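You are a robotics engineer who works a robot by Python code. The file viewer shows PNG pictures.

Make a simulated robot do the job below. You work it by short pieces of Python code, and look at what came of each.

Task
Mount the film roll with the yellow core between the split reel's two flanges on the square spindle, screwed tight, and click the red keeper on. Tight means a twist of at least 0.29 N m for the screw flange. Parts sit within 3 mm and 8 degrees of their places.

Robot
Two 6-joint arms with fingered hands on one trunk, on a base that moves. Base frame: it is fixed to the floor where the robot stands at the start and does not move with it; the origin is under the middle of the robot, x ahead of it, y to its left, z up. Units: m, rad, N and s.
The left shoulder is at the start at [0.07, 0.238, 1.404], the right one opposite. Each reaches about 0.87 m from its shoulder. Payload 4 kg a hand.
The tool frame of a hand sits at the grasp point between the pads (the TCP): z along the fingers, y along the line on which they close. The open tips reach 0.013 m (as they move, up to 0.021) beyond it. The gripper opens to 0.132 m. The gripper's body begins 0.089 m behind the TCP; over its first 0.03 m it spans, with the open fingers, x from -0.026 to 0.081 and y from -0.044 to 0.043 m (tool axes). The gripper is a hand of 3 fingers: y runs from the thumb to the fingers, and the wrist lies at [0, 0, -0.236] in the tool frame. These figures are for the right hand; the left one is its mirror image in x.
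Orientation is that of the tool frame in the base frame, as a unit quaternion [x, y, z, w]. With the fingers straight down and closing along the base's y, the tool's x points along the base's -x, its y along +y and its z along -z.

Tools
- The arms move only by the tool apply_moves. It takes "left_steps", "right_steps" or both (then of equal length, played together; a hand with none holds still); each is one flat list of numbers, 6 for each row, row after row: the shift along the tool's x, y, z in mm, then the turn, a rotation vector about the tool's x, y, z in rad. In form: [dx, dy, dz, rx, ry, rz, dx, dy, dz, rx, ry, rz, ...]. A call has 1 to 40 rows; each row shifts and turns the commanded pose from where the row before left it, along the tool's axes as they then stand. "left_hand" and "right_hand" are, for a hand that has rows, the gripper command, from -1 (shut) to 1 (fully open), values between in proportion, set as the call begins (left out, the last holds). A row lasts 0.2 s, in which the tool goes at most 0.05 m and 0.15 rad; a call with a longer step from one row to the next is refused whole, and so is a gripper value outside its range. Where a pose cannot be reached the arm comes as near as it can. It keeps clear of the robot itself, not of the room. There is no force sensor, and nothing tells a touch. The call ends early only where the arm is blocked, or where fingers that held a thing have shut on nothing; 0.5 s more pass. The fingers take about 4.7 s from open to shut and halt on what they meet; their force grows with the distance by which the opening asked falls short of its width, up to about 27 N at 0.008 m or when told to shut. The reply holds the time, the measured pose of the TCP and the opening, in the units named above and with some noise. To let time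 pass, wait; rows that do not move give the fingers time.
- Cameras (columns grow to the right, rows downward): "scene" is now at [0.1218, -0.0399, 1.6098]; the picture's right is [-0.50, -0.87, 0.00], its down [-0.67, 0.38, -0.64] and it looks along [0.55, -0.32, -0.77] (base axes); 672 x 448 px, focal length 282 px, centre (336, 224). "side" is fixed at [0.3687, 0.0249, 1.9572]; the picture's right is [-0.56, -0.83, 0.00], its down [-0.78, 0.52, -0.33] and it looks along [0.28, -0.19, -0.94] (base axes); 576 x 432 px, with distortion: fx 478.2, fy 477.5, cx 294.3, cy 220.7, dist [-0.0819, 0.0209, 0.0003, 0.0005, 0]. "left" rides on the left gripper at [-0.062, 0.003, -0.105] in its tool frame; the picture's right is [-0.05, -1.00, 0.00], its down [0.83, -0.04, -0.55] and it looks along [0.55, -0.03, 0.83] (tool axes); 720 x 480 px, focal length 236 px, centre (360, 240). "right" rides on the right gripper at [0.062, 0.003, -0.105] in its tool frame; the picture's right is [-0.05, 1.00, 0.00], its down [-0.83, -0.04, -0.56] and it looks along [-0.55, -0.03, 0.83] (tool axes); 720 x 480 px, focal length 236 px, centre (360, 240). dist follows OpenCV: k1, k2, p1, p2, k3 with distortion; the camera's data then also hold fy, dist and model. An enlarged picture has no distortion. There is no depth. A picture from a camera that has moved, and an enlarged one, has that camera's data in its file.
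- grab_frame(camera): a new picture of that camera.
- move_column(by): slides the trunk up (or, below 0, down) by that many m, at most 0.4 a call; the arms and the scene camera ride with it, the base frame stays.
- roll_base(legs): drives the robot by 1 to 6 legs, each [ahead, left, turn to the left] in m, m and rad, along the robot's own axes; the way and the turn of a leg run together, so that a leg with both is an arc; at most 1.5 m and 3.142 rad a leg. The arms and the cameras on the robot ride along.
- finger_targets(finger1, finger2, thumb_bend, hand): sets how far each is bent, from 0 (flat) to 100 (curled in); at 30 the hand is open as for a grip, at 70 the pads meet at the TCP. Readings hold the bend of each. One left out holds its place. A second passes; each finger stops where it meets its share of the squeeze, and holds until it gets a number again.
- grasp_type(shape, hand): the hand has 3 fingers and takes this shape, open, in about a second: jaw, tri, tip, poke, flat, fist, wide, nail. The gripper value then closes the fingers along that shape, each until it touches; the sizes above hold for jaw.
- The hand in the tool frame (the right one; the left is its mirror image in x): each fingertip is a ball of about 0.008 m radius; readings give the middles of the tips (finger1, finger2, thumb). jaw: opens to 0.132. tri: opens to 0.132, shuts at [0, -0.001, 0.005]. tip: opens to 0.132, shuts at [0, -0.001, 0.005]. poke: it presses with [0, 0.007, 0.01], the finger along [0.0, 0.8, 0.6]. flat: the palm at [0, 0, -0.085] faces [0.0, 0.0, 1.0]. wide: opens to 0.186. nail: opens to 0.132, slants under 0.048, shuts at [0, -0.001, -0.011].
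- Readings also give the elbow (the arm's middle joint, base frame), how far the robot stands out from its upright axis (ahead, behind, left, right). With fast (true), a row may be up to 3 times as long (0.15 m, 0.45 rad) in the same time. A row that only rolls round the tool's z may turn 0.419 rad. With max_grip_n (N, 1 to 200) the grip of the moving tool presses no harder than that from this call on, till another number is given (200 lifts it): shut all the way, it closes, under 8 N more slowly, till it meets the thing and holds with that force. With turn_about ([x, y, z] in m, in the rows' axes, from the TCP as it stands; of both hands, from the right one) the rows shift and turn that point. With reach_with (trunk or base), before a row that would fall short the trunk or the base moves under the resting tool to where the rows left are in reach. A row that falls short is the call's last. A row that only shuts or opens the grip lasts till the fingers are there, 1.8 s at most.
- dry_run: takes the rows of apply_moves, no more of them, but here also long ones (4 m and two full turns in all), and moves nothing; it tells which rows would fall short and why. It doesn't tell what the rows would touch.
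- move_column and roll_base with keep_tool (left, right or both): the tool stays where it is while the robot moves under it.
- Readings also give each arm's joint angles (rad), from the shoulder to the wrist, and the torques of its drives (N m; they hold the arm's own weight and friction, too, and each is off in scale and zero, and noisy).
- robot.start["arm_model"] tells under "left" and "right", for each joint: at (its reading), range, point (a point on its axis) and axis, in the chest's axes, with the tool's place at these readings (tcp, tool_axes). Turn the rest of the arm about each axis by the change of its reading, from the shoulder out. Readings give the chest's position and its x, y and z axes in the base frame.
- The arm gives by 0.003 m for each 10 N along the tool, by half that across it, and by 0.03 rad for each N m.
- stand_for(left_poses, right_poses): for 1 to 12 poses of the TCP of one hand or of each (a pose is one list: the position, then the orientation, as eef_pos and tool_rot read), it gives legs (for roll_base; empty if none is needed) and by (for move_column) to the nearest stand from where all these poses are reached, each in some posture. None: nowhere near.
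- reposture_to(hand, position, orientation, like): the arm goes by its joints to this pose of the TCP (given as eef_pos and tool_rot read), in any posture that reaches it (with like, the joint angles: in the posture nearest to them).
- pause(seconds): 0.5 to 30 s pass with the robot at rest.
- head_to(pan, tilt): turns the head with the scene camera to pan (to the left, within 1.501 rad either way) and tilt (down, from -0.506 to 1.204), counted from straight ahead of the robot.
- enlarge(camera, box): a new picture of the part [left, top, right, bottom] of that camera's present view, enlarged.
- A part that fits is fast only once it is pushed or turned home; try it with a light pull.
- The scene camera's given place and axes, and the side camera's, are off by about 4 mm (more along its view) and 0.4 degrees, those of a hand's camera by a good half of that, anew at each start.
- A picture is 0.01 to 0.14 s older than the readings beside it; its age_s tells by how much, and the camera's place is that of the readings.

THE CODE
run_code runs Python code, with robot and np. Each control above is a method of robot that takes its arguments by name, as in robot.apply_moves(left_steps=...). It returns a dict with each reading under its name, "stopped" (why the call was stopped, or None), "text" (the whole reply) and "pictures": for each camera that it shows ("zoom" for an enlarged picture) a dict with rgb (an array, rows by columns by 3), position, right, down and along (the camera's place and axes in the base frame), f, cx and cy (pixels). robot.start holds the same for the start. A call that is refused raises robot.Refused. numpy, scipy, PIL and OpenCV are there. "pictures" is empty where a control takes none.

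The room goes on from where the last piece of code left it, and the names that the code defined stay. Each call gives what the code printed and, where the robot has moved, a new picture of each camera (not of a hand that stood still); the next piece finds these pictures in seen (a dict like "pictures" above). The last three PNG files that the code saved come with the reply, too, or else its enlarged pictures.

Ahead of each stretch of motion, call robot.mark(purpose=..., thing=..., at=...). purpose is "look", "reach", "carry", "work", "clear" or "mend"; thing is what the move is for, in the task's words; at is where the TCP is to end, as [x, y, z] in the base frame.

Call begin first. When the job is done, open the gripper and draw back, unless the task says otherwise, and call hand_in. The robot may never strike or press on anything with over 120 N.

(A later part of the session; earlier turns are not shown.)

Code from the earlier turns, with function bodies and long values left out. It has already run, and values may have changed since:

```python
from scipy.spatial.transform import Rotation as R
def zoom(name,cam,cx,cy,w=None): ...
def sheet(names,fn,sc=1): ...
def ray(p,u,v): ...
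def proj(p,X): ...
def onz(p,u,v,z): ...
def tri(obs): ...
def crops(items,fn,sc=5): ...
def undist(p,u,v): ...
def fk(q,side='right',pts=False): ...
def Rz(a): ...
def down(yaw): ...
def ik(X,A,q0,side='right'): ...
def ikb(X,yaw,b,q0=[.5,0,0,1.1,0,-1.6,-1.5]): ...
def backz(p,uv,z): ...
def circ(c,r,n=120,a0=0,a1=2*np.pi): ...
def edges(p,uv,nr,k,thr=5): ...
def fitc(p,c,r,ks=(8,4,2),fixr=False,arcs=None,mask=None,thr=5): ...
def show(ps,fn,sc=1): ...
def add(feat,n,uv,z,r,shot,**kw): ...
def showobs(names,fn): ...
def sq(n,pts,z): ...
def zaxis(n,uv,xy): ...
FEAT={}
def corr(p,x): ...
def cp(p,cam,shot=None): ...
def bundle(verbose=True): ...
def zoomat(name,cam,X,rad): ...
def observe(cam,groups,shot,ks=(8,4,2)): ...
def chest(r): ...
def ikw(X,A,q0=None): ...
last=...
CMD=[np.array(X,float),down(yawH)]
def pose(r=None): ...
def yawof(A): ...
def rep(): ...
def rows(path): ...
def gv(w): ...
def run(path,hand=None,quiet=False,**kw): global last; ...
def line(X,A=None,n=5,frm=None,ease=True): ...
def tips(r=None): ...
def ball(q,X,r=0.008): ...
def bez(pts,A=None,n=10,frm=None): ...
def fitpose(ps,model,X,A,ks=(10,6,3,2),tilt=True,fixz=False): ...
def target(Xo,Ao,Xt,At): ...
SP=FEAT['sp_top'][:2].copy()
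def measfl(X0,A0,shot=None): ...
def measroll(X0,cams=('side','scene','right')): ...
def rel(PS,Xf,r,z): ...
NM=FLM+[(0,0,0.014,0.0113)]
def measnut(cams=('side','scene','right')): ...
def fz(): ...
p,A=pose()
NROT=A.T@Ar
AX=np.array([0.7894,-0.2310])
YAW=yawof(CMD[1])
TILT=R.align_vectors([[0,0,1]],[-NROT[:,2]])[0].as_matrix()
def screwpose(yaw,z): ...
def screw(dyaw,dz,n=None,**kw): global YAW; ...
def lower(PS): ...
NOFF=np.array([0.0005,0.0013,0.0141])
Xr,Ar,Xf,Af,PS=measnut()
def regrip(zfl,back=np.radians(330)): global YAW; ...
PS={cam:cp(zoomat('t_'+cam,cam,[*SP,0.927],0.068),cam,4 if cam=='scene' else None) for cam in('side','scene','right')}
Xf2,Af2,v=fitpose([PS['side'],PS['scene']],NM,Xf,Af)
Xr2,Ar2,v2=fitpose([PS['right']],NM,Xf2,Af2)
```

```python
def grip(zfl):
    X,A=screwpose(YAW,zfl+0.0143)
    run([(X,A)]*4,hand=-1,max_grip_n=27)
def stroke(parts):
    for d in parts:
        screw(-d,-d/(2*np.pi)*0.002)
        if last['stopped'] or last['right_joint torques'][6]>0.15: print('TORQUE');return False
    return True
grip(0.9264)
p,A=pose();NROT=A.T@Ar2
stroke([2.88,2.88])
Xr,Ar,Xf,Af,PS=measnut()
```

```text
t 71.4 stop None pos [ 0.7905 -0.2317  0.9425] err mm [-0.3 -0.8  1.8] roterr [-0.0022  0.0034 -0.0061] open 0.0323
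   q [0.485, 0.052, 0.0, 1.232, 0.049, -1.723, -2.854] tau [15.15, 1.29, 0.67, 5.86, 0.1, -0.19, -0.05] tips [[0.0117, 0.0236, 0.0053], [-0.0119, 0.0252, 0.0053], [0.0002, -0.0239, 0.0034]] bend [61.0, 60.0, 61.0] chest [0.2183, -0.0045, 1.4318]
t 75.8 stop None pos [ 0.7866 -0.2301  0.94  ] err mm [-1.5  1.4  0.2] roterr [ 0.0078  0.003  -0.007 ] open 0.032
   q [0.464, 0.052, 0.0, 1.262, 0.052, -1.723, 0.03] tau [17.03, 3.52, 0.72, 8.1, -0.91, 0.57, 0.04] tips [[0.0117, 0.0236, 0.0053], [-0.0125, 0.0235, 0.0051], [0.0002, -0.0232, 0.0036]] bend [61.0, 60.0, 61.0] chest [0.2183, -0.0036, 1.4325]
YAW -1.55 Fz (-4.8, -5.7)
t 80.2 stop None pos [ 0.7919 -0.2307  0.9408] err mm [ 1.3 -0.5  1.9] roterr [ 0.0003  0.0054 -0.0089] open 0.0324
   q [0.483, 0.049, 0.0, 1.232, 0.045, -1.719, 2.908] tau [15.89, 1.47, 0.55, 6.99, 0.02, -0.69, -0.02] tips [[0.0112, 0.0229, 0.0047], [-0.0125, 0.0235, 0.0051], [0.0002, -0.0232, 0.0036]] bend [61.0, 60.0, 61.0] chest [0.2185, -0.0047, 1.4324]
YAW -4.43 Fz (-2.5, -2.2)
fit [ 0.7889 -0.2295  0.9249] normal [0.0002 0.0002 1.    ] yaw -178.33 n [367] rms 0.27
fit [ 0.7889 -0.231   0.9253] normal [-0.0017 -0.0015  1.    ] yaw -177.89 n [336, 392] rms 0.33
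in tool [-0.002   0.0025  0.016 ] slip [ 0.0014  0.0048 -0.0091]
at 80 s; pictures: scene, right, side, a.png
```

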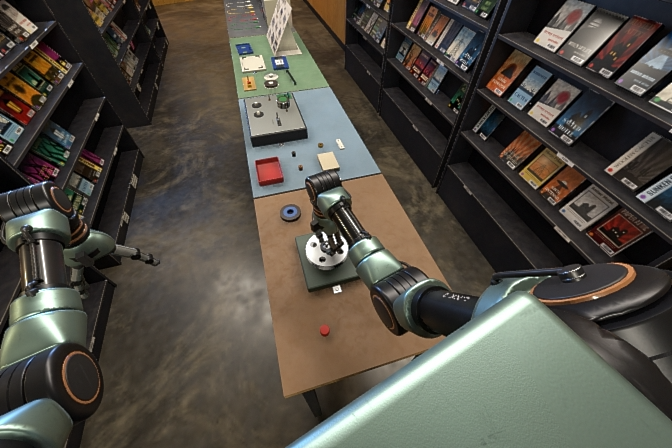

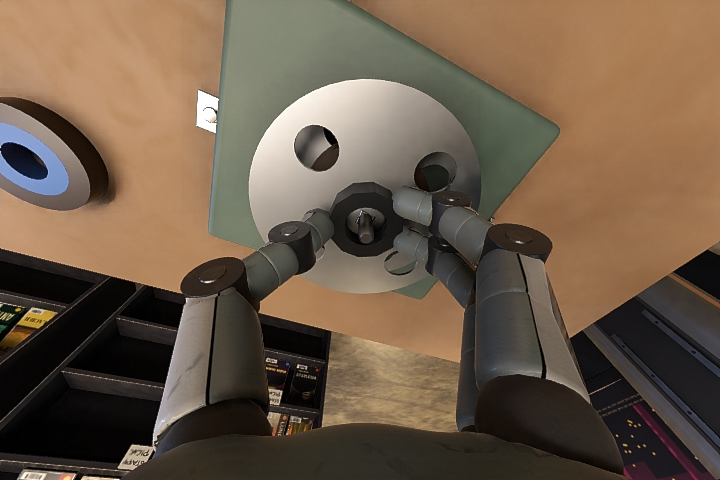

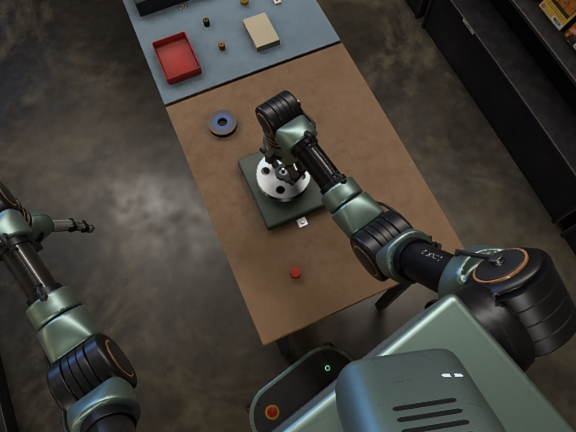

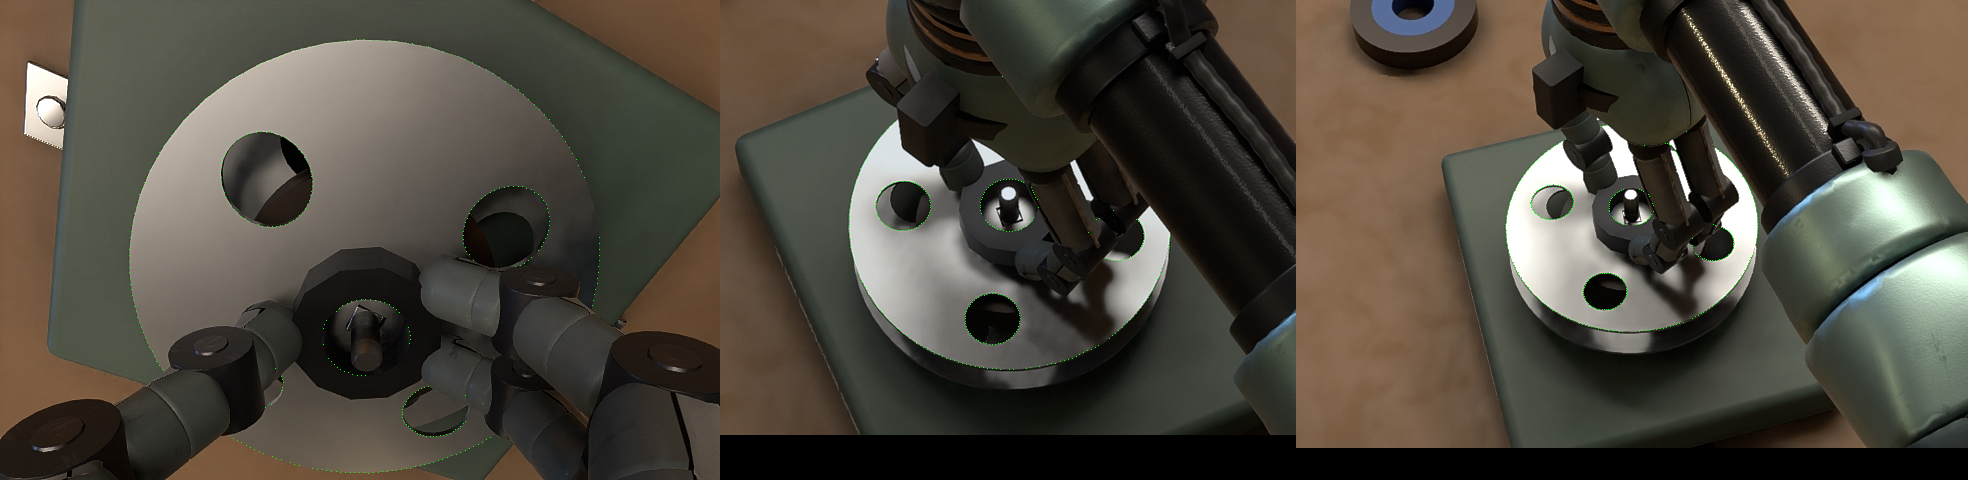

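```python
def measfree(Xf,Af):
    PS={cam:cp(zoomat('t_'+cam,cam,Xf,0.068),cam,4 if cam=='scene' else None) for cam in('side','scene','right')}
    Xf2,Af2,v=fitpose([PS['side'],PS['scene']],NM,Xf,Af)
    Xr2,Ar2,v2=fitpose([PS['right']],NM,Xf2,Af2)
    show(v2+v,'a.png');p,A=pose();print('in tool',A.T@(Xr2-p));return Xf2,Af2,Xr2,Ar2
z=regrip(0.9243)
Xf2,Af2,Xr2,Ar2=measfree(Xf,Af)
```

```text
t 81.7 stop None pos [ 0.7911 -0.2315  0.9428] err mm [ 0.5 -1.3  3.5] roterr [-0.0037  0.0034 -0.0033] open 0.0488
   q [0.483, 0.049, 0.0, 1.237, 0.045, -1.726, 2.904] tau [14.66, 1.36, 0.84, 6.06, -0.02, 0.02, -0.05] tips [[0.0115, 0.0324, 0.0056], [-0.0121, 0.0317, 0.0045], [0.0001, -0.0335, 0.0037]] bend [55.0, 55.0, 55.0] chest [0.2173, -0.0038, 1.4332]
t 85.2 stop None pos [ 0.7897 -0.2296  0.9428] err mm [-0.9  0.6  3.5] roterr [ 0.0006  0.0007 -0.0001] open 0.0488
   q [0.478, 0.051, 0.0, 1.243, 0.047, -1.723, -2.857] tau [14.67, 1.54, 0.62, 5.93, 0.1, -0.13, -0.05] tips [[0.0115, 0.0324, 0.0056], [-0.0121, 0.0317, 0.0045], [0.0001, -0.0335, 0.0037]] bend [55.0, 55.0, 55.0] chest [0.2172, -0.0037, 1.4332]
fit [ 0.7891 -0.2312  0.9248] normal [-0.0007 -0.0022  1.    ] yaw -177.8 n [289, 392] rms 0.3
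fit [ 0.7907 -0.2297  0.9241] normal [0.0014 0.0009 1.    ] yaw -178.02 n [409] rms 0.28
in tool [-0.0001 -0.0011  0.0187]
at 85 s; pictures: scene, right, side, a.png
```

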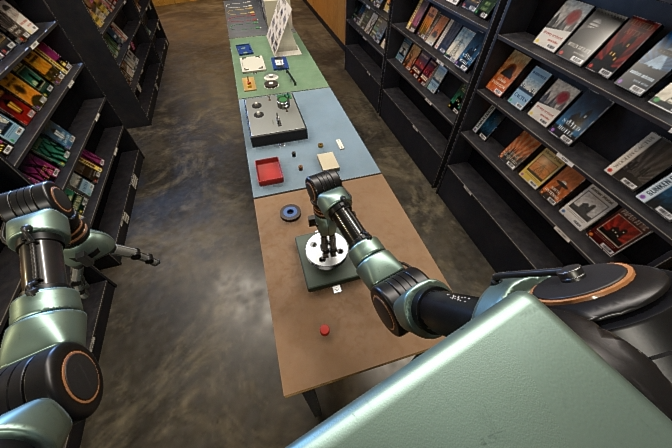

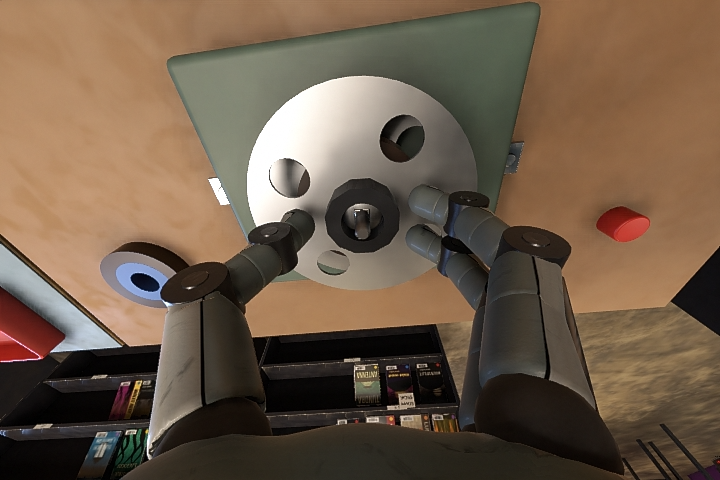

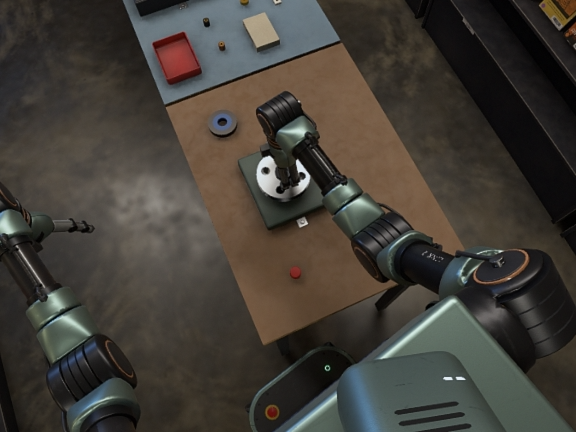

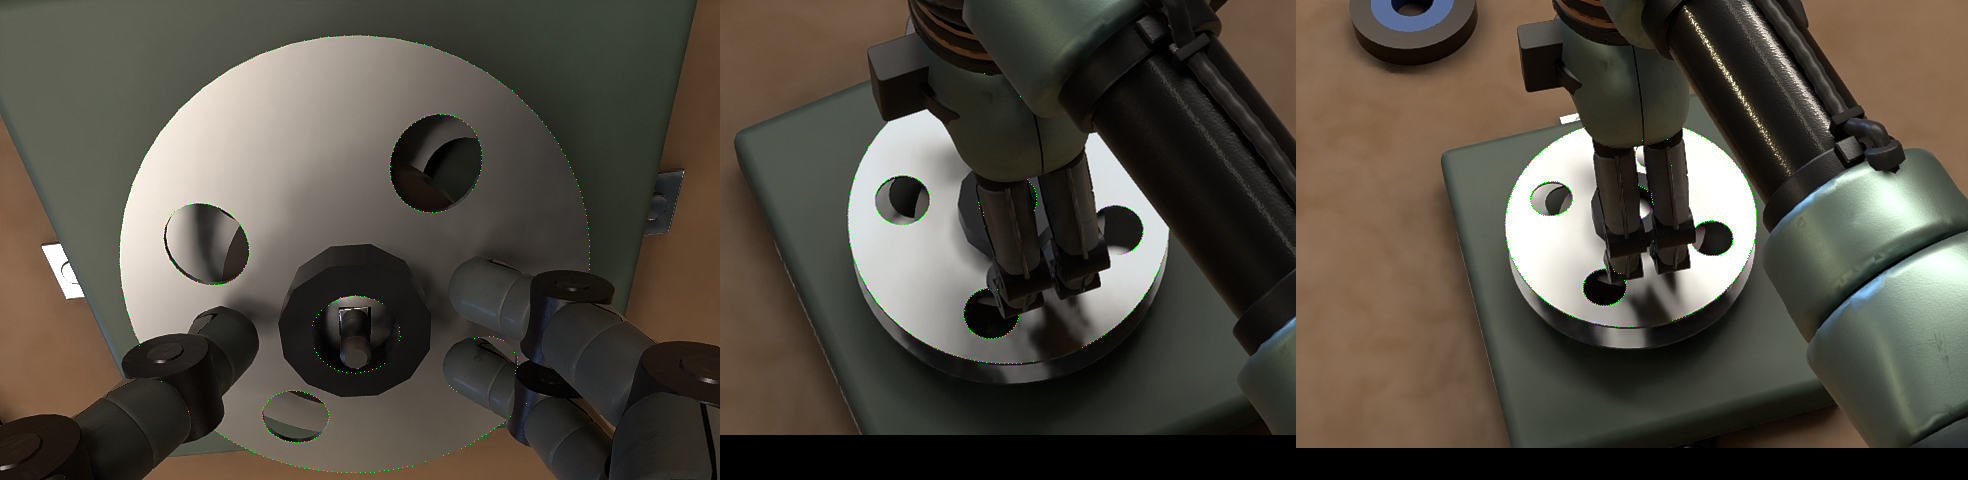

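```python
CMD[0]=np.array([0.7900,-0.2300,0.9430])
def grip(zfl):
    X,A=screwpose(YAW,zfl+0.0140)
    run([(X,A)]*4,hand=-1,max_grip_n=27)
NOFF=np.array([0.0003,0.0012,0.0141])
X_,A_=screwpose(YAW,0.9246+0.014);run([(X_,A_)])
grip(0.9246)
p,A=pose();NROT=A.T@Ar2
stroke([2.88,1.44,0.72,0.72])
Xr,Ar,Xf,Af,PS=measnut()
```

```text
t 85.8 stop None pos [ 0.7917 -0.2319  0.9384] err mm [ 1.  -0.9 -0.2] roterr [-0.0009  0.0018 -0.0001] open 0.0491
   q [0.482, 0.052, 0.0, 1.227, 0.049, -1.71, -2.857] tau [14.06, 1.49, 0.75, 5.21, -0.11, 0.01, -0.05] tips [[0.0122, 0.0333, 0.0046], [-0.0121, 0.0317, 0.0045], [-0.0001, -0.0334, 0.0047]] bend [55.0, 55.0, 55.0] chest [0.2168, -0.0036, 1.4332]
t 87.7 stop None pos [ 0.7921 -0.2321  0.9382] err mm [ 1.4 -1.1 -0.4] roterr [-0.0009  0.0018 -0.0001] open 0.0315
   q [0.482, 0.052, 0.0, 1.227, 0.049, -1.71, -2.857] tau [13.73, 1.57, 0.7, 5.11, 0.08, -0.21, -0.03] tips [[0.0118, 0.0224, 0.0044], [-0.0123, 0.024, 0.0052], [-0.0002, -0.0234, 0.004]] bend [61.0, 61.0, 61.0] chest [0.2173, -0.0038, 1.4332]
t 92.1 stop None pos [ 0.7866 -0.229   0.938 ] err mm [-1.6  2.3  0.3] roterr [ 0.0036  0.0043 -0.0037] open 0.0315
   q [0.464, 0.049, 0.0, 1.25, 0.044, -1.71, 0.028] tau [16.64, 2.28, 0.73, 6.86, -0.36, 0.4, -0.07] tips [[0.0118, 0.0224, 0.0044], [-0.0123, 0.024, 0.0052], [-0.0002, -0.0234, 0.004]] bend [61.0, 61.0, 61.0] chest [0.2172, -0.0034, 1.4332]
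YAW -1.55 Fz (-4.0, -1.8)
t 94.4 stop None pos [ 0.7901 -0.2286  0.9369] err mm [ 1.2  1.2 -0.3] roterr [ 0.0012 -0.0019 -0.0033] open 0.0316
   q [0.471, 0.045, 0.0, 1.239, 0.038, -1.707, 1.468] tau [16.84, 3.58, 0.82, 7.2, -0.71, 0.25, -0.02] tips [[0.0118, 0.0224, 0.0044], [-0.0123, 0.024, 0.0052], [-0.0002, -0.0234, 0.004]] bend [61.0, 61.0, 61.0] chest [0.2177, -0.0025, 1.4327]
YAW -2.99 Fz (-4.4, -2.9)
t 95.7 stop None pos [ 0.7909 -0.2278  0.9361] err mm [ 1.1  2.  -0.9] roterr [ 0.0067  0.0012 -0.0035] open 0.0316
   q [0.478, 0.049, 0.0, 1.23, 0.047, -1.709, 2.183] tau [16.12, 3.19, 0.56, 6.57, -0.45, -0.28, -0.04] tips [[0.0118, 0.0224, 0.0044], [-0.0123, 0.024, 0.0052], [-0.0002, -0.0234, 0.004]] bend [61.0, 61.0, 61.0] chest [0.2186, -0.0027, 1.4331]
YAW -3.71 Fz (-3.0, -0.9)
t 97.0 stop None pos [ 0.7917 -0.2308  0.9355] err mm [ 1.2 -0.4 -1.3] roterr [ 0.0023  0.0014 -0.0041] open 0.0316
   q [0.476, 0.051, 0.0, 1.23, 0.047, -1.705, 2.906] tau [16.65, 2.21, 0.6, 7.77, -0.44, -0.07, -0.01] tips [[0.0118, 0.0224, 0.0044], [-0.0123, 0.024, 0.0052], [-0.0002, -0.0234, 0.004]] bend [61.0, 61.0, 61.0] chest [0.2187, -0.0032, 1.433]
YAW -4.43 Fz (-4.0, -4.7)
fit [ 0.7899 -0.2306  0.9234] normal [-0.002   0.0013  1.    ] yaw -147.66 n [374] rms 0.25
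fit [ 0.789  -0.2311  0.9232] normal [-0.0006 -0.0013  1.    ] yaw -146.98 n [310, 356] rms 0.35
in tool [-0.0006  0.0016  0.0121] slip [ 0.0019  0.0045 -0.0107]
at 97 s; pictures: scene, right, side, a.png
```

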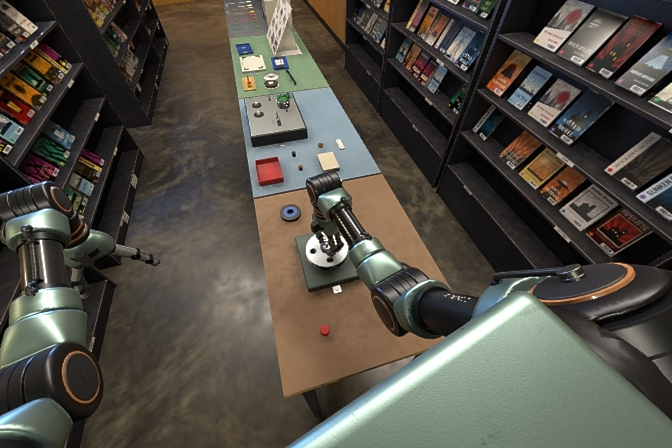

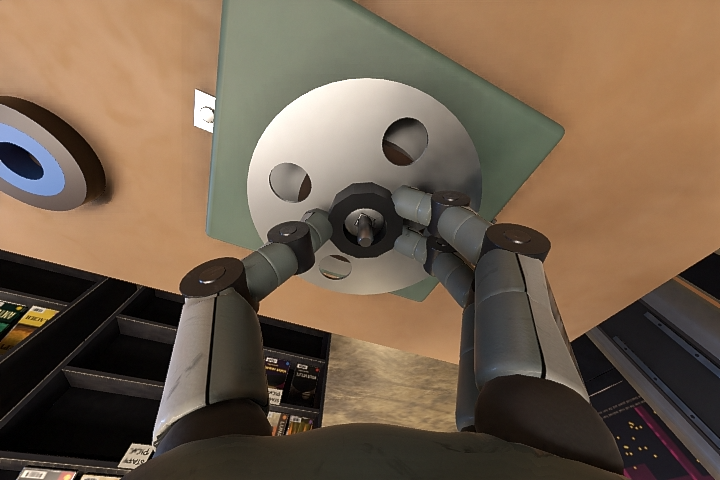

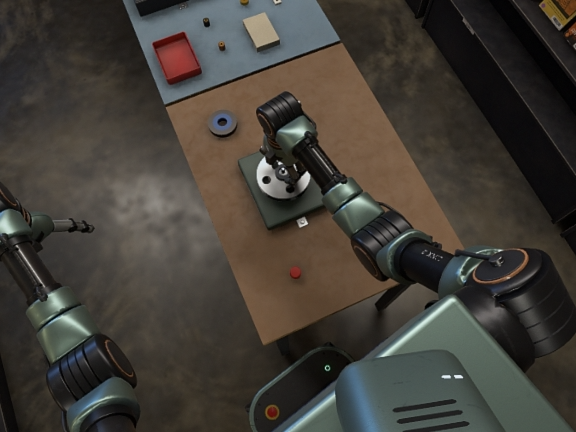

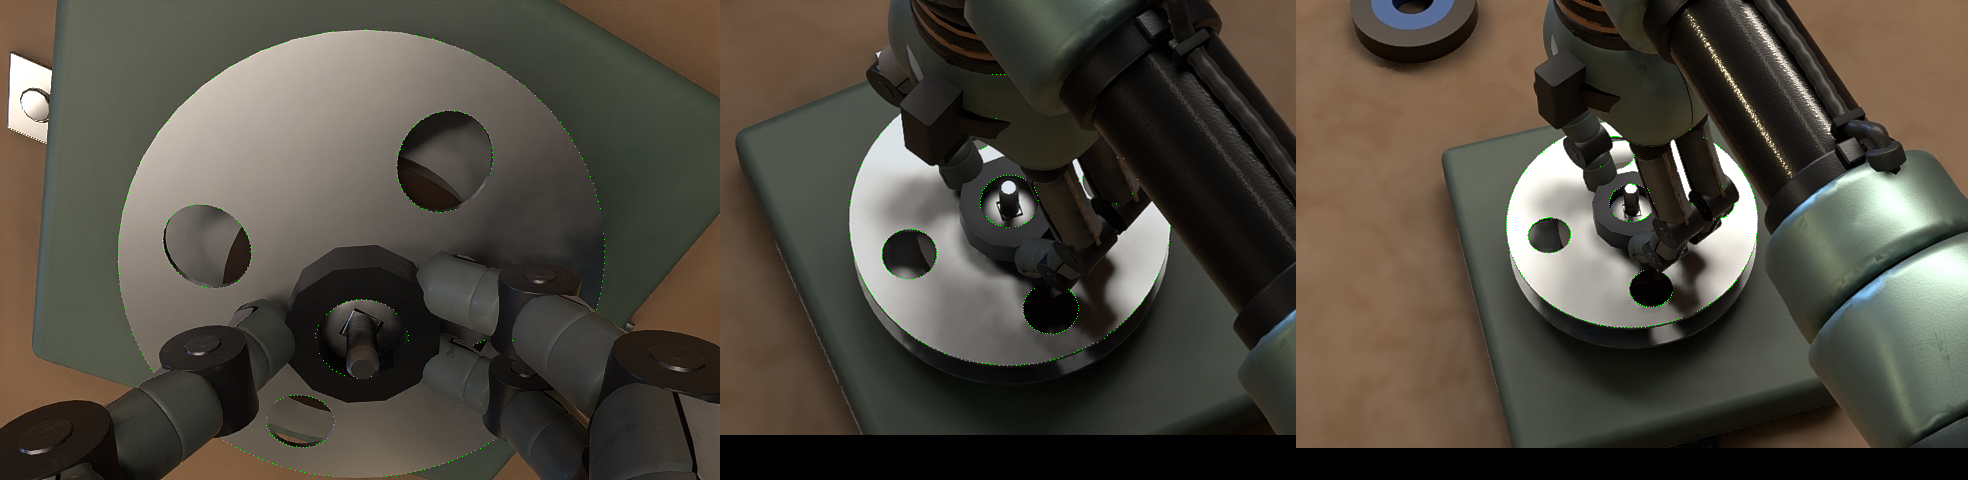

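```python
z=regrip(0.9229)
Xf2,Af2,Xr2,Ar2=measfree(Xf,Af)
```

```text
t 98.5 stop None pos [ 0.7913 -0.2307  0.9387] err mm [ 0.8 -0.3  0.8] roterr [ 0.0023  0.0014 -0.0029] open 0.0483
   q [0.48, 0.051, 0.0, 1.23, 0.047, -1.709, 2.904] tau [14.18, 0.59, 0.79, 6.27, 0.01, -0.02, -0.05] tips [[0.0124, 0.0318, 0.0052], [-0.0121, 0.0322, 0.0054], [0.0001, -0.0329, 0.0039]] bend [55.0, 55.0, 55.0] chest [0.2168, -0.0044, 1.4327]
t 101.8 stop None pos [ 0.791  -0.2294  0.9402] err mm [0.5 1.  2.3] roterr [-0.0035  0.0026  0.0003] open 0.0484
   q [0.485, 0.047, 0.0, 1.227, 0.042, -1.714, -2.859] tau [14.83, 0.82, 0.71, 6.32, -0.08, -0.13, -0.06] tips [[0.0124, 0.0318, 0.0052], [-0.0121, 0.0322, 0.0054], [0.0001, -0.0329, 0.0039]] bend [55.0, 55.0, 55.0] chest [0.2169, -0.0044, 1.4327]
fit [ 0.7892 -0.2312  0.9229] normal [-0.0017 -0.0019  1.    ] yaw -147.38 n [290, 392] rms 0.32
fit [ 0.7891 -0.2296  0.9224] normal [-0.0012  0.0001  1.    ] yaw -147.44 n [362] rms 0.27
in tool [0.0006 0.0017 0.0178]
at 102 s; pictures: scene, right, side, a.png
```

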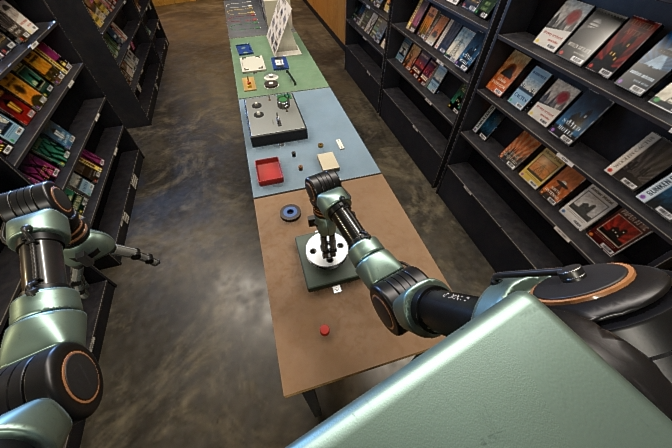

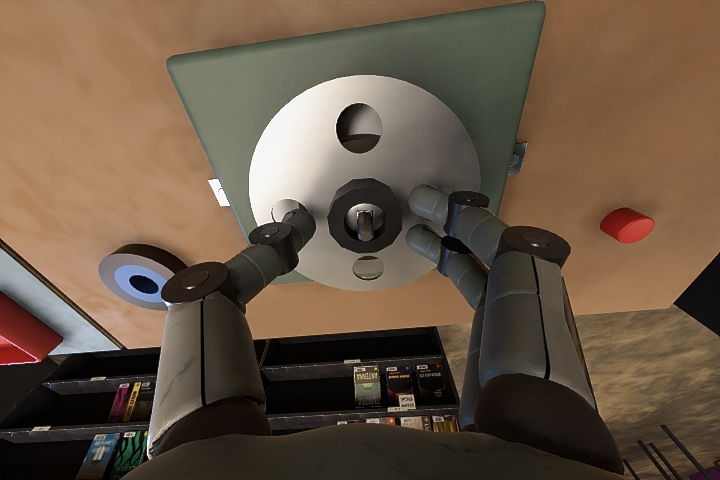

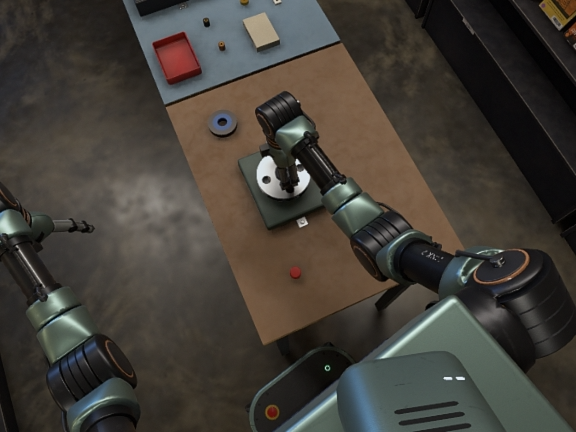

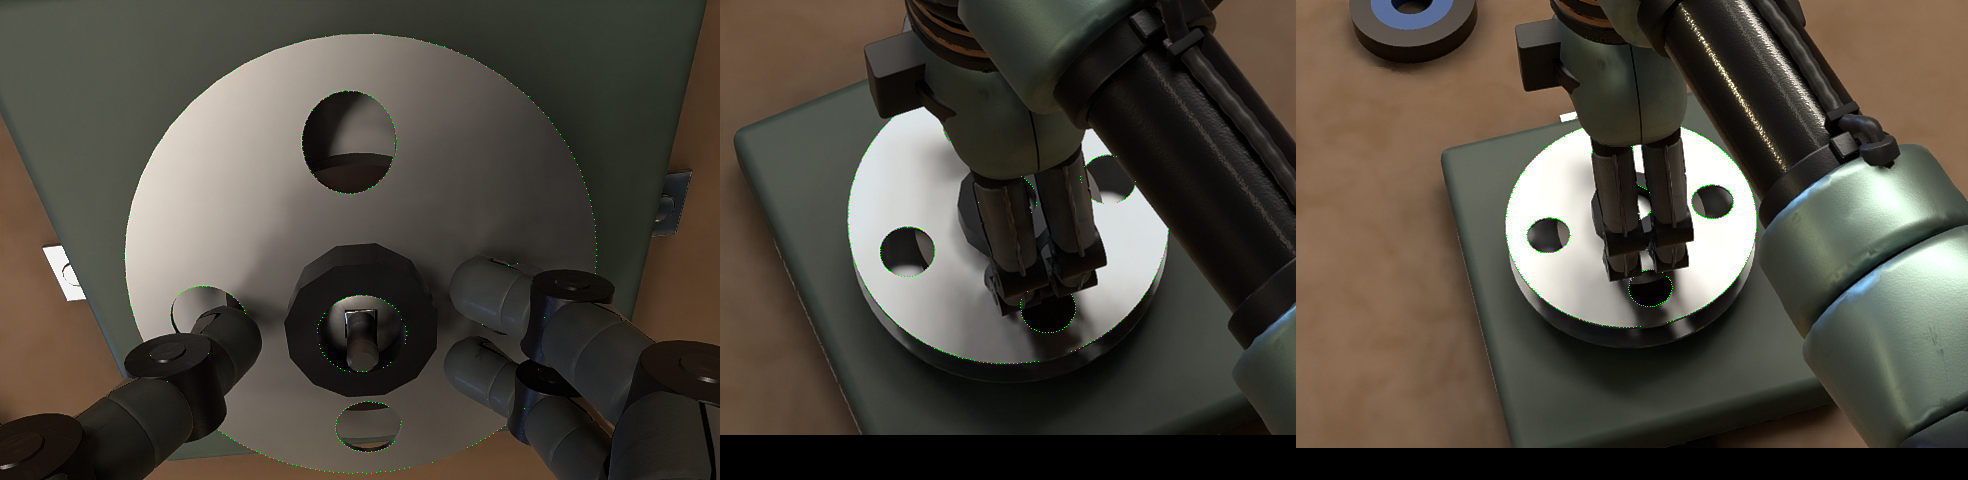

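```python
CMD[0]=np.array([0.7910,-0.2300,0.9397])
X_,A_=screwpose(YAW,0.9228+0.014);run([(X_,A_)],quiet=True)
grip(0.9228)
p,A=pose();NROT=A.T@Ar2
def slip():
    p,A=pose();X0=p+A@NOFF
    q=cp(zoomat('t_right','right',X0,0.068),'right')
    X1,A1,v=fitpose([q],NM,X0,A@NROT,ks=(16,10,6,3,2));s=R.from_matrix(A.T@A1@NROT.T).as_rotvec();print('slip',s.round(4));return s[2]
for d in [0.87,0.435]+[0.29]*12:
    screw(-d,-d/(2*np.pi)*0.002)
    s=slip()
    if last['stopped'] or last['right_joint torques'][6]>0.09 or abs(s)>0.04: break
Xr,Ar,Xf,Af,PS=measnut()
```

```text
t 104.1 stop None pos [ 0.7912 -0.2315  0.9354] err mm [ 0.5 -0.5 -1.4] roterr [ 0.0019  0.0014 -0.0013] open 0.032
   q [0.48, 0.054, 0.0, 1.223, 0.056, -1.703, -2.857] tau [14.71, 1.57, 0.88, 6.3, 0.04, -0.11, -0.03] tips [[0.0117, 0.0229, 0.0048], [-0.0122, 0.0234, 0.0048], [-0.0003, -0.0227, 0.003]] bend [61.0, 60.0, 61.0] chest [0.2171, -0.0045, 1.4327]
t 105.7 stop None pos [ 0.7894 -0.232   0.9364] err mm [-0.8 -0.  -0.1] roterr [ 0.0042  0.0026 -0.0078] open 0.032
   q [0.473, 0.058, 0.0, 1.232, 0.058, -1.703, -1.983] tau [14.37, 2.34, 0.75, 6.07, -0.04, 0.03, 0.0] tips [[0.0117, 0.0229, 0.0048], [-0.0122, 0.0234, 0.0048], [-0.0003, -0.0227, 0.003]] bend [61.0, 60.0, 61.0] chest [0.2166, -0.0043, 1.4327]
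YAW 0.459 Fz (0.5, 0.7)
fit [ 0.7899 -0.2301  0.9233] normal [-0.0001  0.0001  1.    ] yaw 162.59 n [367] rms 0.23
slip [ 0.002  -0.0018 -0.0044]
t 106.7 stop None pos [ 0.7893 -0.2327  0.9369] err mm [-0.4 -0.5  0.5] roterr [ 0.0011  0.0002 -0.0045] open 0.0319
   q [0.468, 0.056, 0.0, 1.241, 0.056, -1.703, -1.55] tau [17.1, 2.53, 0.59, 7.03, -0.42, 0.38, -0.03] tips [[0.0117, 0.0229, 0.0048], [-0.0122, 0.0234, 0.0048], [-0.0003, -0.0227, 0.003]] bend [61.0, 60.0, 61.0] chest [0.2164, -0.004, 1.4327]
YAW 0.024 Fz (-4.9, -2.3)
fit [ 0.7909 -0.2297  0.9217] normal [ 0.0008 -0.0002  1.    ] yaw 137.65 n [381] rms 0.23
slip [-0.0022 -0.0007 -0.0007]
t 107.4 stop None pos [ 0.7881 -0.2324  0.9357] err mm [-1.2 -0.1 -0.6] roterr [ 0.0015  0.0004 -0.0053] open 0.0319
   q [0.464, 0.056, 0.0, 1.246, 0.054, -1.703, -1.258] tau [16.43, 2.52, 0.92, 7.01, -0.45, 0.58, -0.04] tips [[0.0117, 0.0229, 0.0048], [-0.0122, 0.0234, 0.0048], [-0.0003, -0.0227, 0.003]] bend [61.0, 60.0, 61.0] chest [0.2166, -0.004, 1.4327]
YAW -0.266 Fz (-3.6, -2.3)
fit [ 0.7906 -0.2305  0.9216] normal [-0.0003  0.0007  1.    ] yaw 121.1 n [378] rms 0.23
slip [-0.0011 -0.0026 -0.0027]
t 108.1 stop None pos [ 0.7877 -0.232   0.9356] err mm [-1.3  0.2 -0.6] roterr [ 0.0051  0.0037 -0.0019] open 0.0319
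   q [0.466, 0.056, 0.0, 1.243, 0.056, -1.707, -0.97] tau [16.03, 2.99, 0.76, 7.36, -0.26, 0.49, -0.03] tips [[0.0117, 0.0229, 0.0048], [-0.0122, 0.0234, 0.0048], [-0.0003, -0.0227, 0.003]] bend [61.0, 60.0, 61.0] chest [0.2165, -0.0039, 1.4327]
YAW -0.556 Fz (-2.8, -3.4)
fit [ 0.7903 -0.2305  0.922 ] normal [-0.0006  0.0007  1.    ] yaw 104.78 n [387] rms 0.24
slip [-0.0004 -0.008  -0.0045]
t 108.8 stop None pos [ 0.7872 -0.2318  0.9354] err mm [-1.4  0.2 -0.7] roterr [0.0052 0.0012 0.0005] open 0.0319
   q [0.463, 0.054, 0.0, 1.248, 0.054, -1.705, -0.684] tau [16.49, 2.8, 0.76, 6.95, -0.31, 0.34, 0.12] tips [[0.0117, 0.0229, 0.0048], [-0.0122, 0.0234, 0.0048], [-0.0003, -0.0227, 0.003]] bend [61.0, 60.0, 61.0] chest [0.2166, -0.004, 1.4327]
YAW -0.846 Fz (-3.7, -2.1)
fit [ 0.7902 -0.2309  0.9216] normal [ 0.0009 -0.0009  1.    ] yaw 89.52 n [392] rms 0.26
slip [-0.0005 -0.0045 -0.0258]
fit [ 0.7902 -0.2309  0.9216] normal [ 0.0009 -0.0009  1.    ] yaw 89.53 n [393] rms 0.26
fit [ 0.7892 -0.2312  0.9221] normal [-0.0021 -0.0032  1.    ] yaw 90.02 n [272, 388] rms 0.35
in tool [-0.0014  0.0027  0.0138] slip [-0.0005 -0.0045 -0.0258]
at 109 s; pictures: scene, right, side, a.png
```

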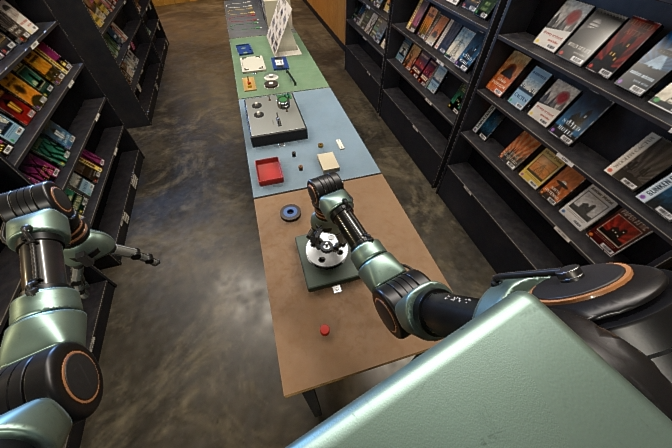

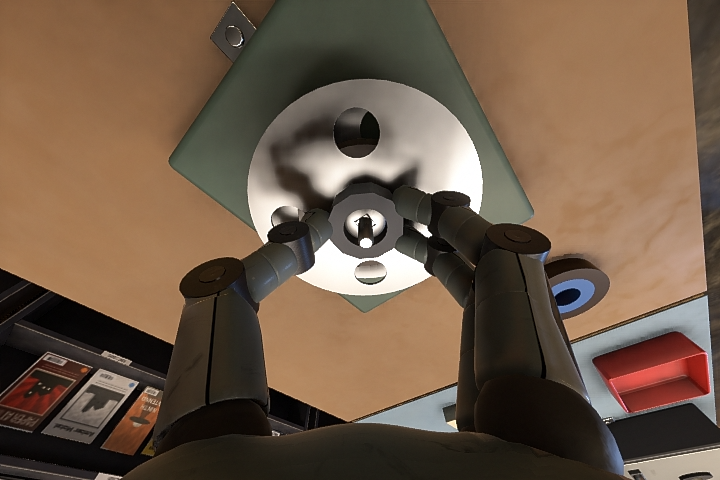

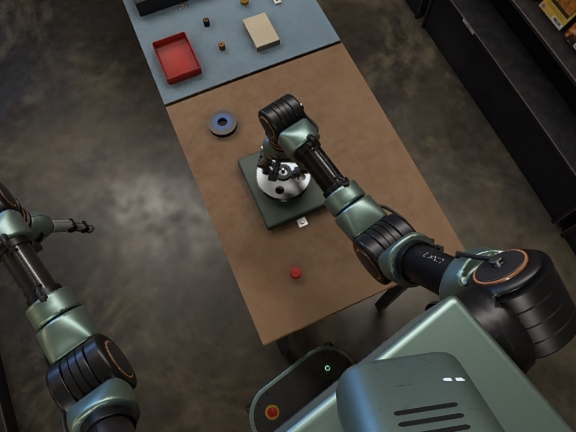

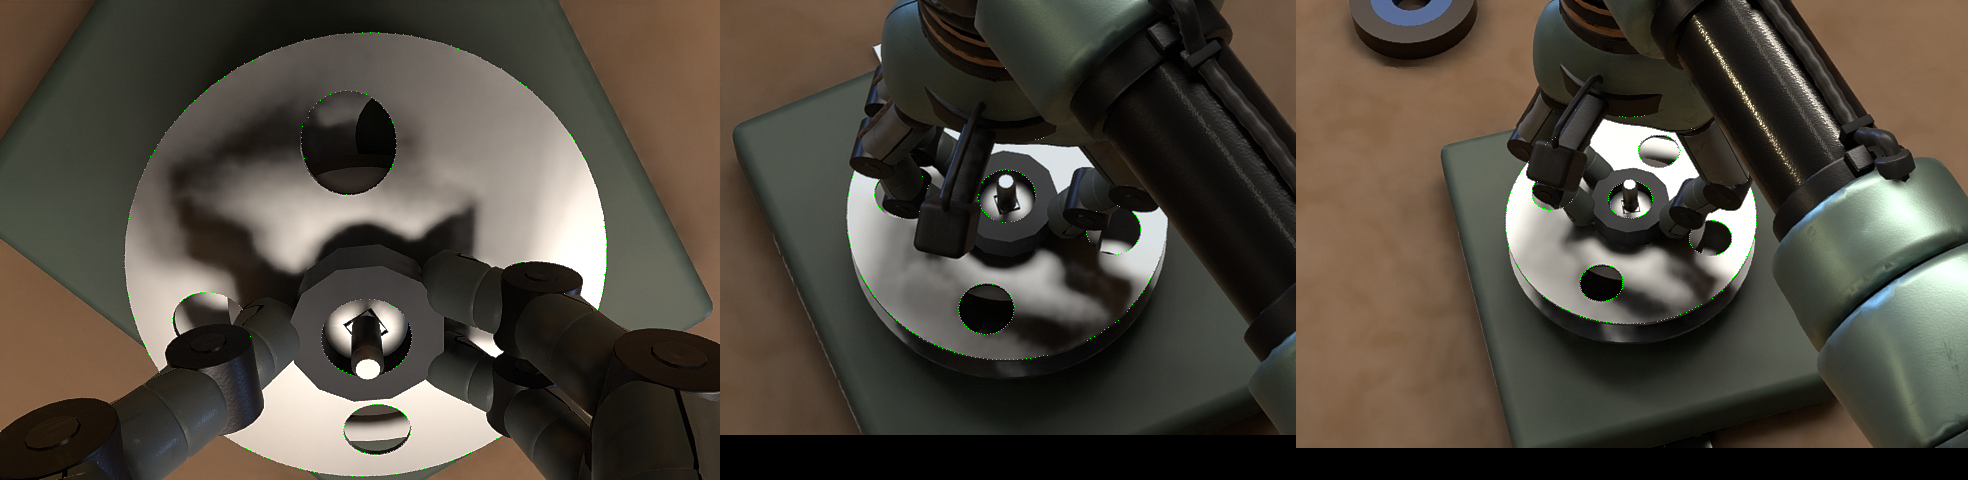

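```python
for i in range(6):
    screw(-0.08,0)
    s=slip()
    if last['stopped'] or last['right_joint torques'][6]>0.38 or abs(s)>0.13: break
Xr,Ar,Xf,Af,PS=measnut()
```

```text
t 109.4 stop None pos [ 0.7871 -0.2316  0.9354] err mm [-1.5  0.4 -0.7] roterr [0.0027 0.0001 0.0009] open 0.0319
   q [0.459, 0.051, 0.0, 1.253, 0.049, -1.705, -0.606] tau [16.3, 2.81, 0.74, 7.04, -0.34, 0.47, 0.27] tips [[0.0117, 0.0229, 0.0048], [-0.0122, 0.0234, 0.0048], [-0.0003, -0.0227, 0.003]] bend [61.0, 60.0, 61.0] chest [0.2167, -0.004, 1.4327]
YAW -0.926 Fz (-3.3, -2.3)
fit [ 0.7895 -0.2303  0.923 ] normal [-0.0005 -0.0004  1.    ] yaw 85.81 n [382] rms 0.25
slip [-0.0022 -0.0033 -0.0406]
t 109.8 stop None pos [ 0.787  -0.2314  0.9354] err mm [-1.5  0.5 -0.7] roterr [0.0056 0.0007 0.0111] open 0.0319
   q [0.461, 0.052, 0.0, 1.25, 0.051, -1.705, -0.534] tau [16.9, 2.8, 0.73, 6.81, -0.42, 0.41, 0.36] tips [[0.0117, 0.0229, 0.0048], [-0.0122, 0.0234, 0.0048], [0.0001, -0.0234, 0.0045]] bend [61.0, 60.0, 61.0] chest [0.2166, -0.004, 1.4327]
YAW -1.006 Fz (-4.5, -1.6)
fit [ 0.7903 -0.231   0.9221] normal [ 0.0001 -0.0008  1.    ] yaw 82.58 n [386] rms 0.25
slip [-0.0011 -0.0053 -0.054 ]
t 110.3 stop None pos [ 0.7875 -0.2301  0.936 ] err mm [-0.9  1.7 -0.1] roterr [0.0057 0.0005 0.015 ] open 0.0319
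   q [0.463, 0.052, 0.0, 1.248, 0.052, -1.705, -0.459] tau [15.97, 3.07, 0.57, 6.51, -0.45, 0.55, 0.48] tips [[0.0117, 0.0229, 0.0048], [-0.0122, 0.0234, 0.0048], [0.0001, -0.0234, 0.0045]] bend [61.0, 60.0, 61.0] chest [0.2171, -0.004, 1.4338]
YAW -1.086 Fz (-2.7, -0.7)
fit [ 0.7897 -0.2304  0.9219] normal [-0.0003 -0.0008  1.    ] yaw 79.49 n [386] rms 0.24
slip [-0.0015 -0.0056 -0.0763]
fit [ 0.7897 -0.2304  0.9219] normal [-0.0003 -0.0008  1.    ] yaw 79.49 n [382] rms 0.24
fit [ 0.7894 -0.2314  0.9219] normal [-0.0023 -0.0005  1.    ] yaw 79.72 n [278, 368] rms 0.35
in tool [-0.0014  0.0017  0.0141] slip [-0.0015 -0.0056 -0.0763]
at 110 s; pictures: scene, right, side, a.png
```

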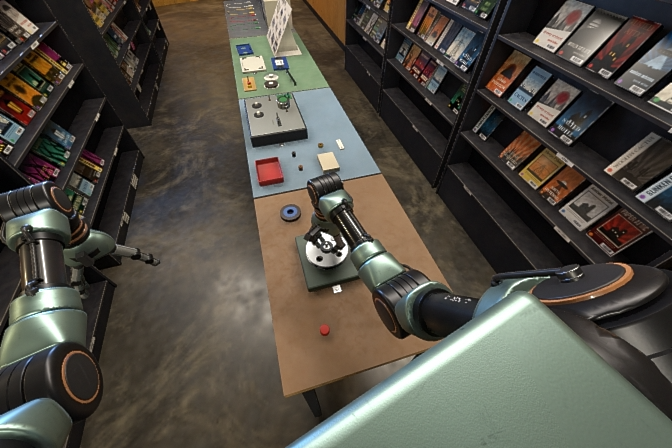

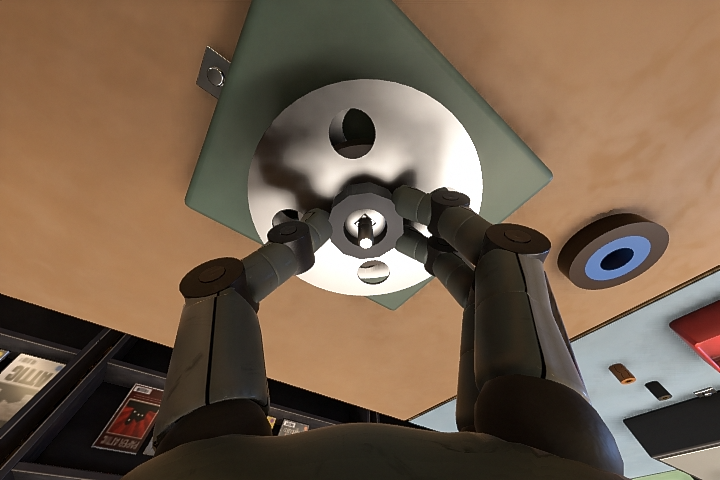

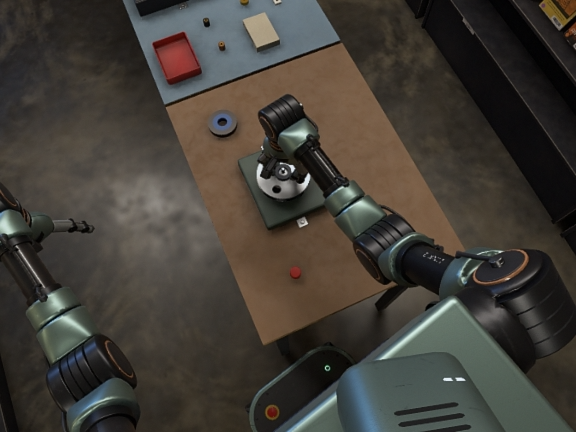

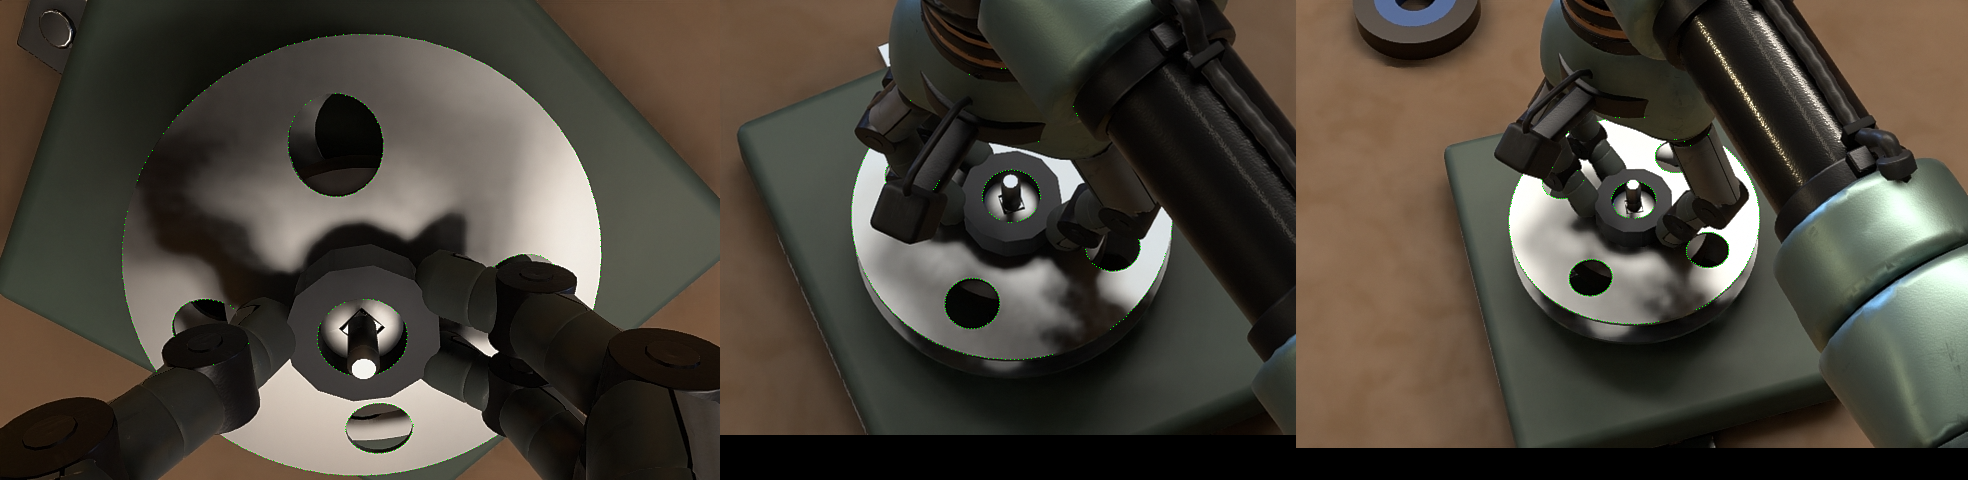

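```python
robot.mark(purpose='clear',thing='screw flange',at=[0.788,-0.231,0.95])
run([tuple(CMD)]*2+line(CMD[0]+[0,0,0.014],n=2),hand=gv(0.048))
p,A=pose();CMD[0]=p.copy()
print('yaw',yawof(A),YAW)
Xf2,Af2,Xr2,Ar2=measfree(Xf,Af)
KP=FEAT['keep'][:2].copy()
path=bez([[0.788,-0.231,1.0],[0.76,-0.22,0.98],[KP[0]+.004,KP[1]-.004,0.955],[*KP,0.897]],down(YAW),n=13)
q=None
for X_,A_ in path: q=ikw(X_,A_,q)[0];print(X_,q)
print(robot.dry_run(right_steps=rows(path))['text'])
```

```text
t 112.4 stop None pos [ 0.7882 -0.2319  0.9506] err mm [-0.2 -0.1  0.5] roterr [-0.0018  0.0074 -0.0039] open 0.0479
   q [0.475, 0.052, 0.0, 1.276, 0.045, -1.749, -0.44] tau [15.03, 1.05, 0.81, 6.23, 0.06, -0.11, -0.07] tips [[0.0123, 0.0318, 0.0049], [-0.0119, 0.0317, 0.0058], [-0.0003, -0.0334, 0.004]] bend [55.0, 56.0, 55.0] chest [0.2176, -0.0044, 1.4338]
yaw -1.0894159410152535 -1.0855017430647145
fit [ 0.7891 -0.2312  0.9226] normal [-0.0007 -0.0016  1.    ] yaw 81.14 n [312, 414] rms 0.3
fit [ 0.7914 -0.2303  0.9231] normal [ 0.0011 -0.0005  1.    ] yaw 81.1 n [406] rms 0.25
in tool [-0.0001  0.0036  0.0274]
[ 0.7873 -0.2313  0.9617] [ 0.4779  0.0527  0.      1.2954  0.0476 -1.7698 -0.4414]
[ 0.7796 -0.2275  0.9746] [ 0.4583  0.0452  0.      1.3675  0.0417 -1.8223 -0.4362]
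[ 0.762  -0.219   0.9787] [ 0.4054  0.0238  0.      1.4615  0.0227 -1.8635 -0.4295]
[ 0.7413 -0.2087  0.977 ] [ 0.3414 -0.0066  0.      1.5503 -0.0066 -1.8886 -0.4266]
[ 0.7188 -0.1974  0.9727] [ 0.2719 -0.0451  0.      1.6331 -0.046  -1.9021 -0.4297]
[ 0.6955 -0.1855  0.9667] [ 0.1991 -0.0916  0.      1.708  -0.095  -1.9041 -0.44  ]
[ 0.6721 -0.1735  0.9595] [ 0.1247 -0.1451  0.      1.7729 -0.1517 -1.8934 -0.4573]
[ 0.6495 -0.1618  0.9512] [ 0.0507 -0.203   0.      1.8256 -0.2121 -1.8692 -0.4799]
[ 0.6285 -0.1509  0.9418] [-0.0202 -0.2611  0.      1.864  -0.2701 -1.8322 -0.504 ]
[ 0.6101 -0.1412  0.9314] [-0.0843 -0.3132  0.      1.8864 -0.3192 -1.7856 -0.5247]
[ 0.5956 -0.1334  0.9198] [-0.136  -0.3515  0.      1.8911 -0.3526 -1.7349 -0.5368]
[ 0.5866 -0.1284  0.9075] [-0.1684 -0.3688  0.      1.8774 -0.3654 -1.6882 -0.5365]
[ 0.5837 -0.1265  0.897 ] [-0.1785 -0.3657  0.      1.8528 -0.3604 -1.6557 -0.5268]
right hand would fall short: row 8, 9, 10, 11, 12, 13 (row 8: the arm would meet the robot's body; short by 0.016 m and 0.0 rad; no clear posture reaches the last pose from here; it does with the base 0.071 m ahead and 0.071 to the left; it does with the tool turned by [0.227, 0.122, 0.0] rad about the base axes; with reach_with the robot looks for a place from which the rows are in reach)
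right fingertips at the last pose, as now bent (base frame): [[0.607, -0.101, 0.892], [0.618, -0.122, 0.892], [0.555, -0.141, 0.893]]
at 112 s; pictures: scene, right, side, a.png
```

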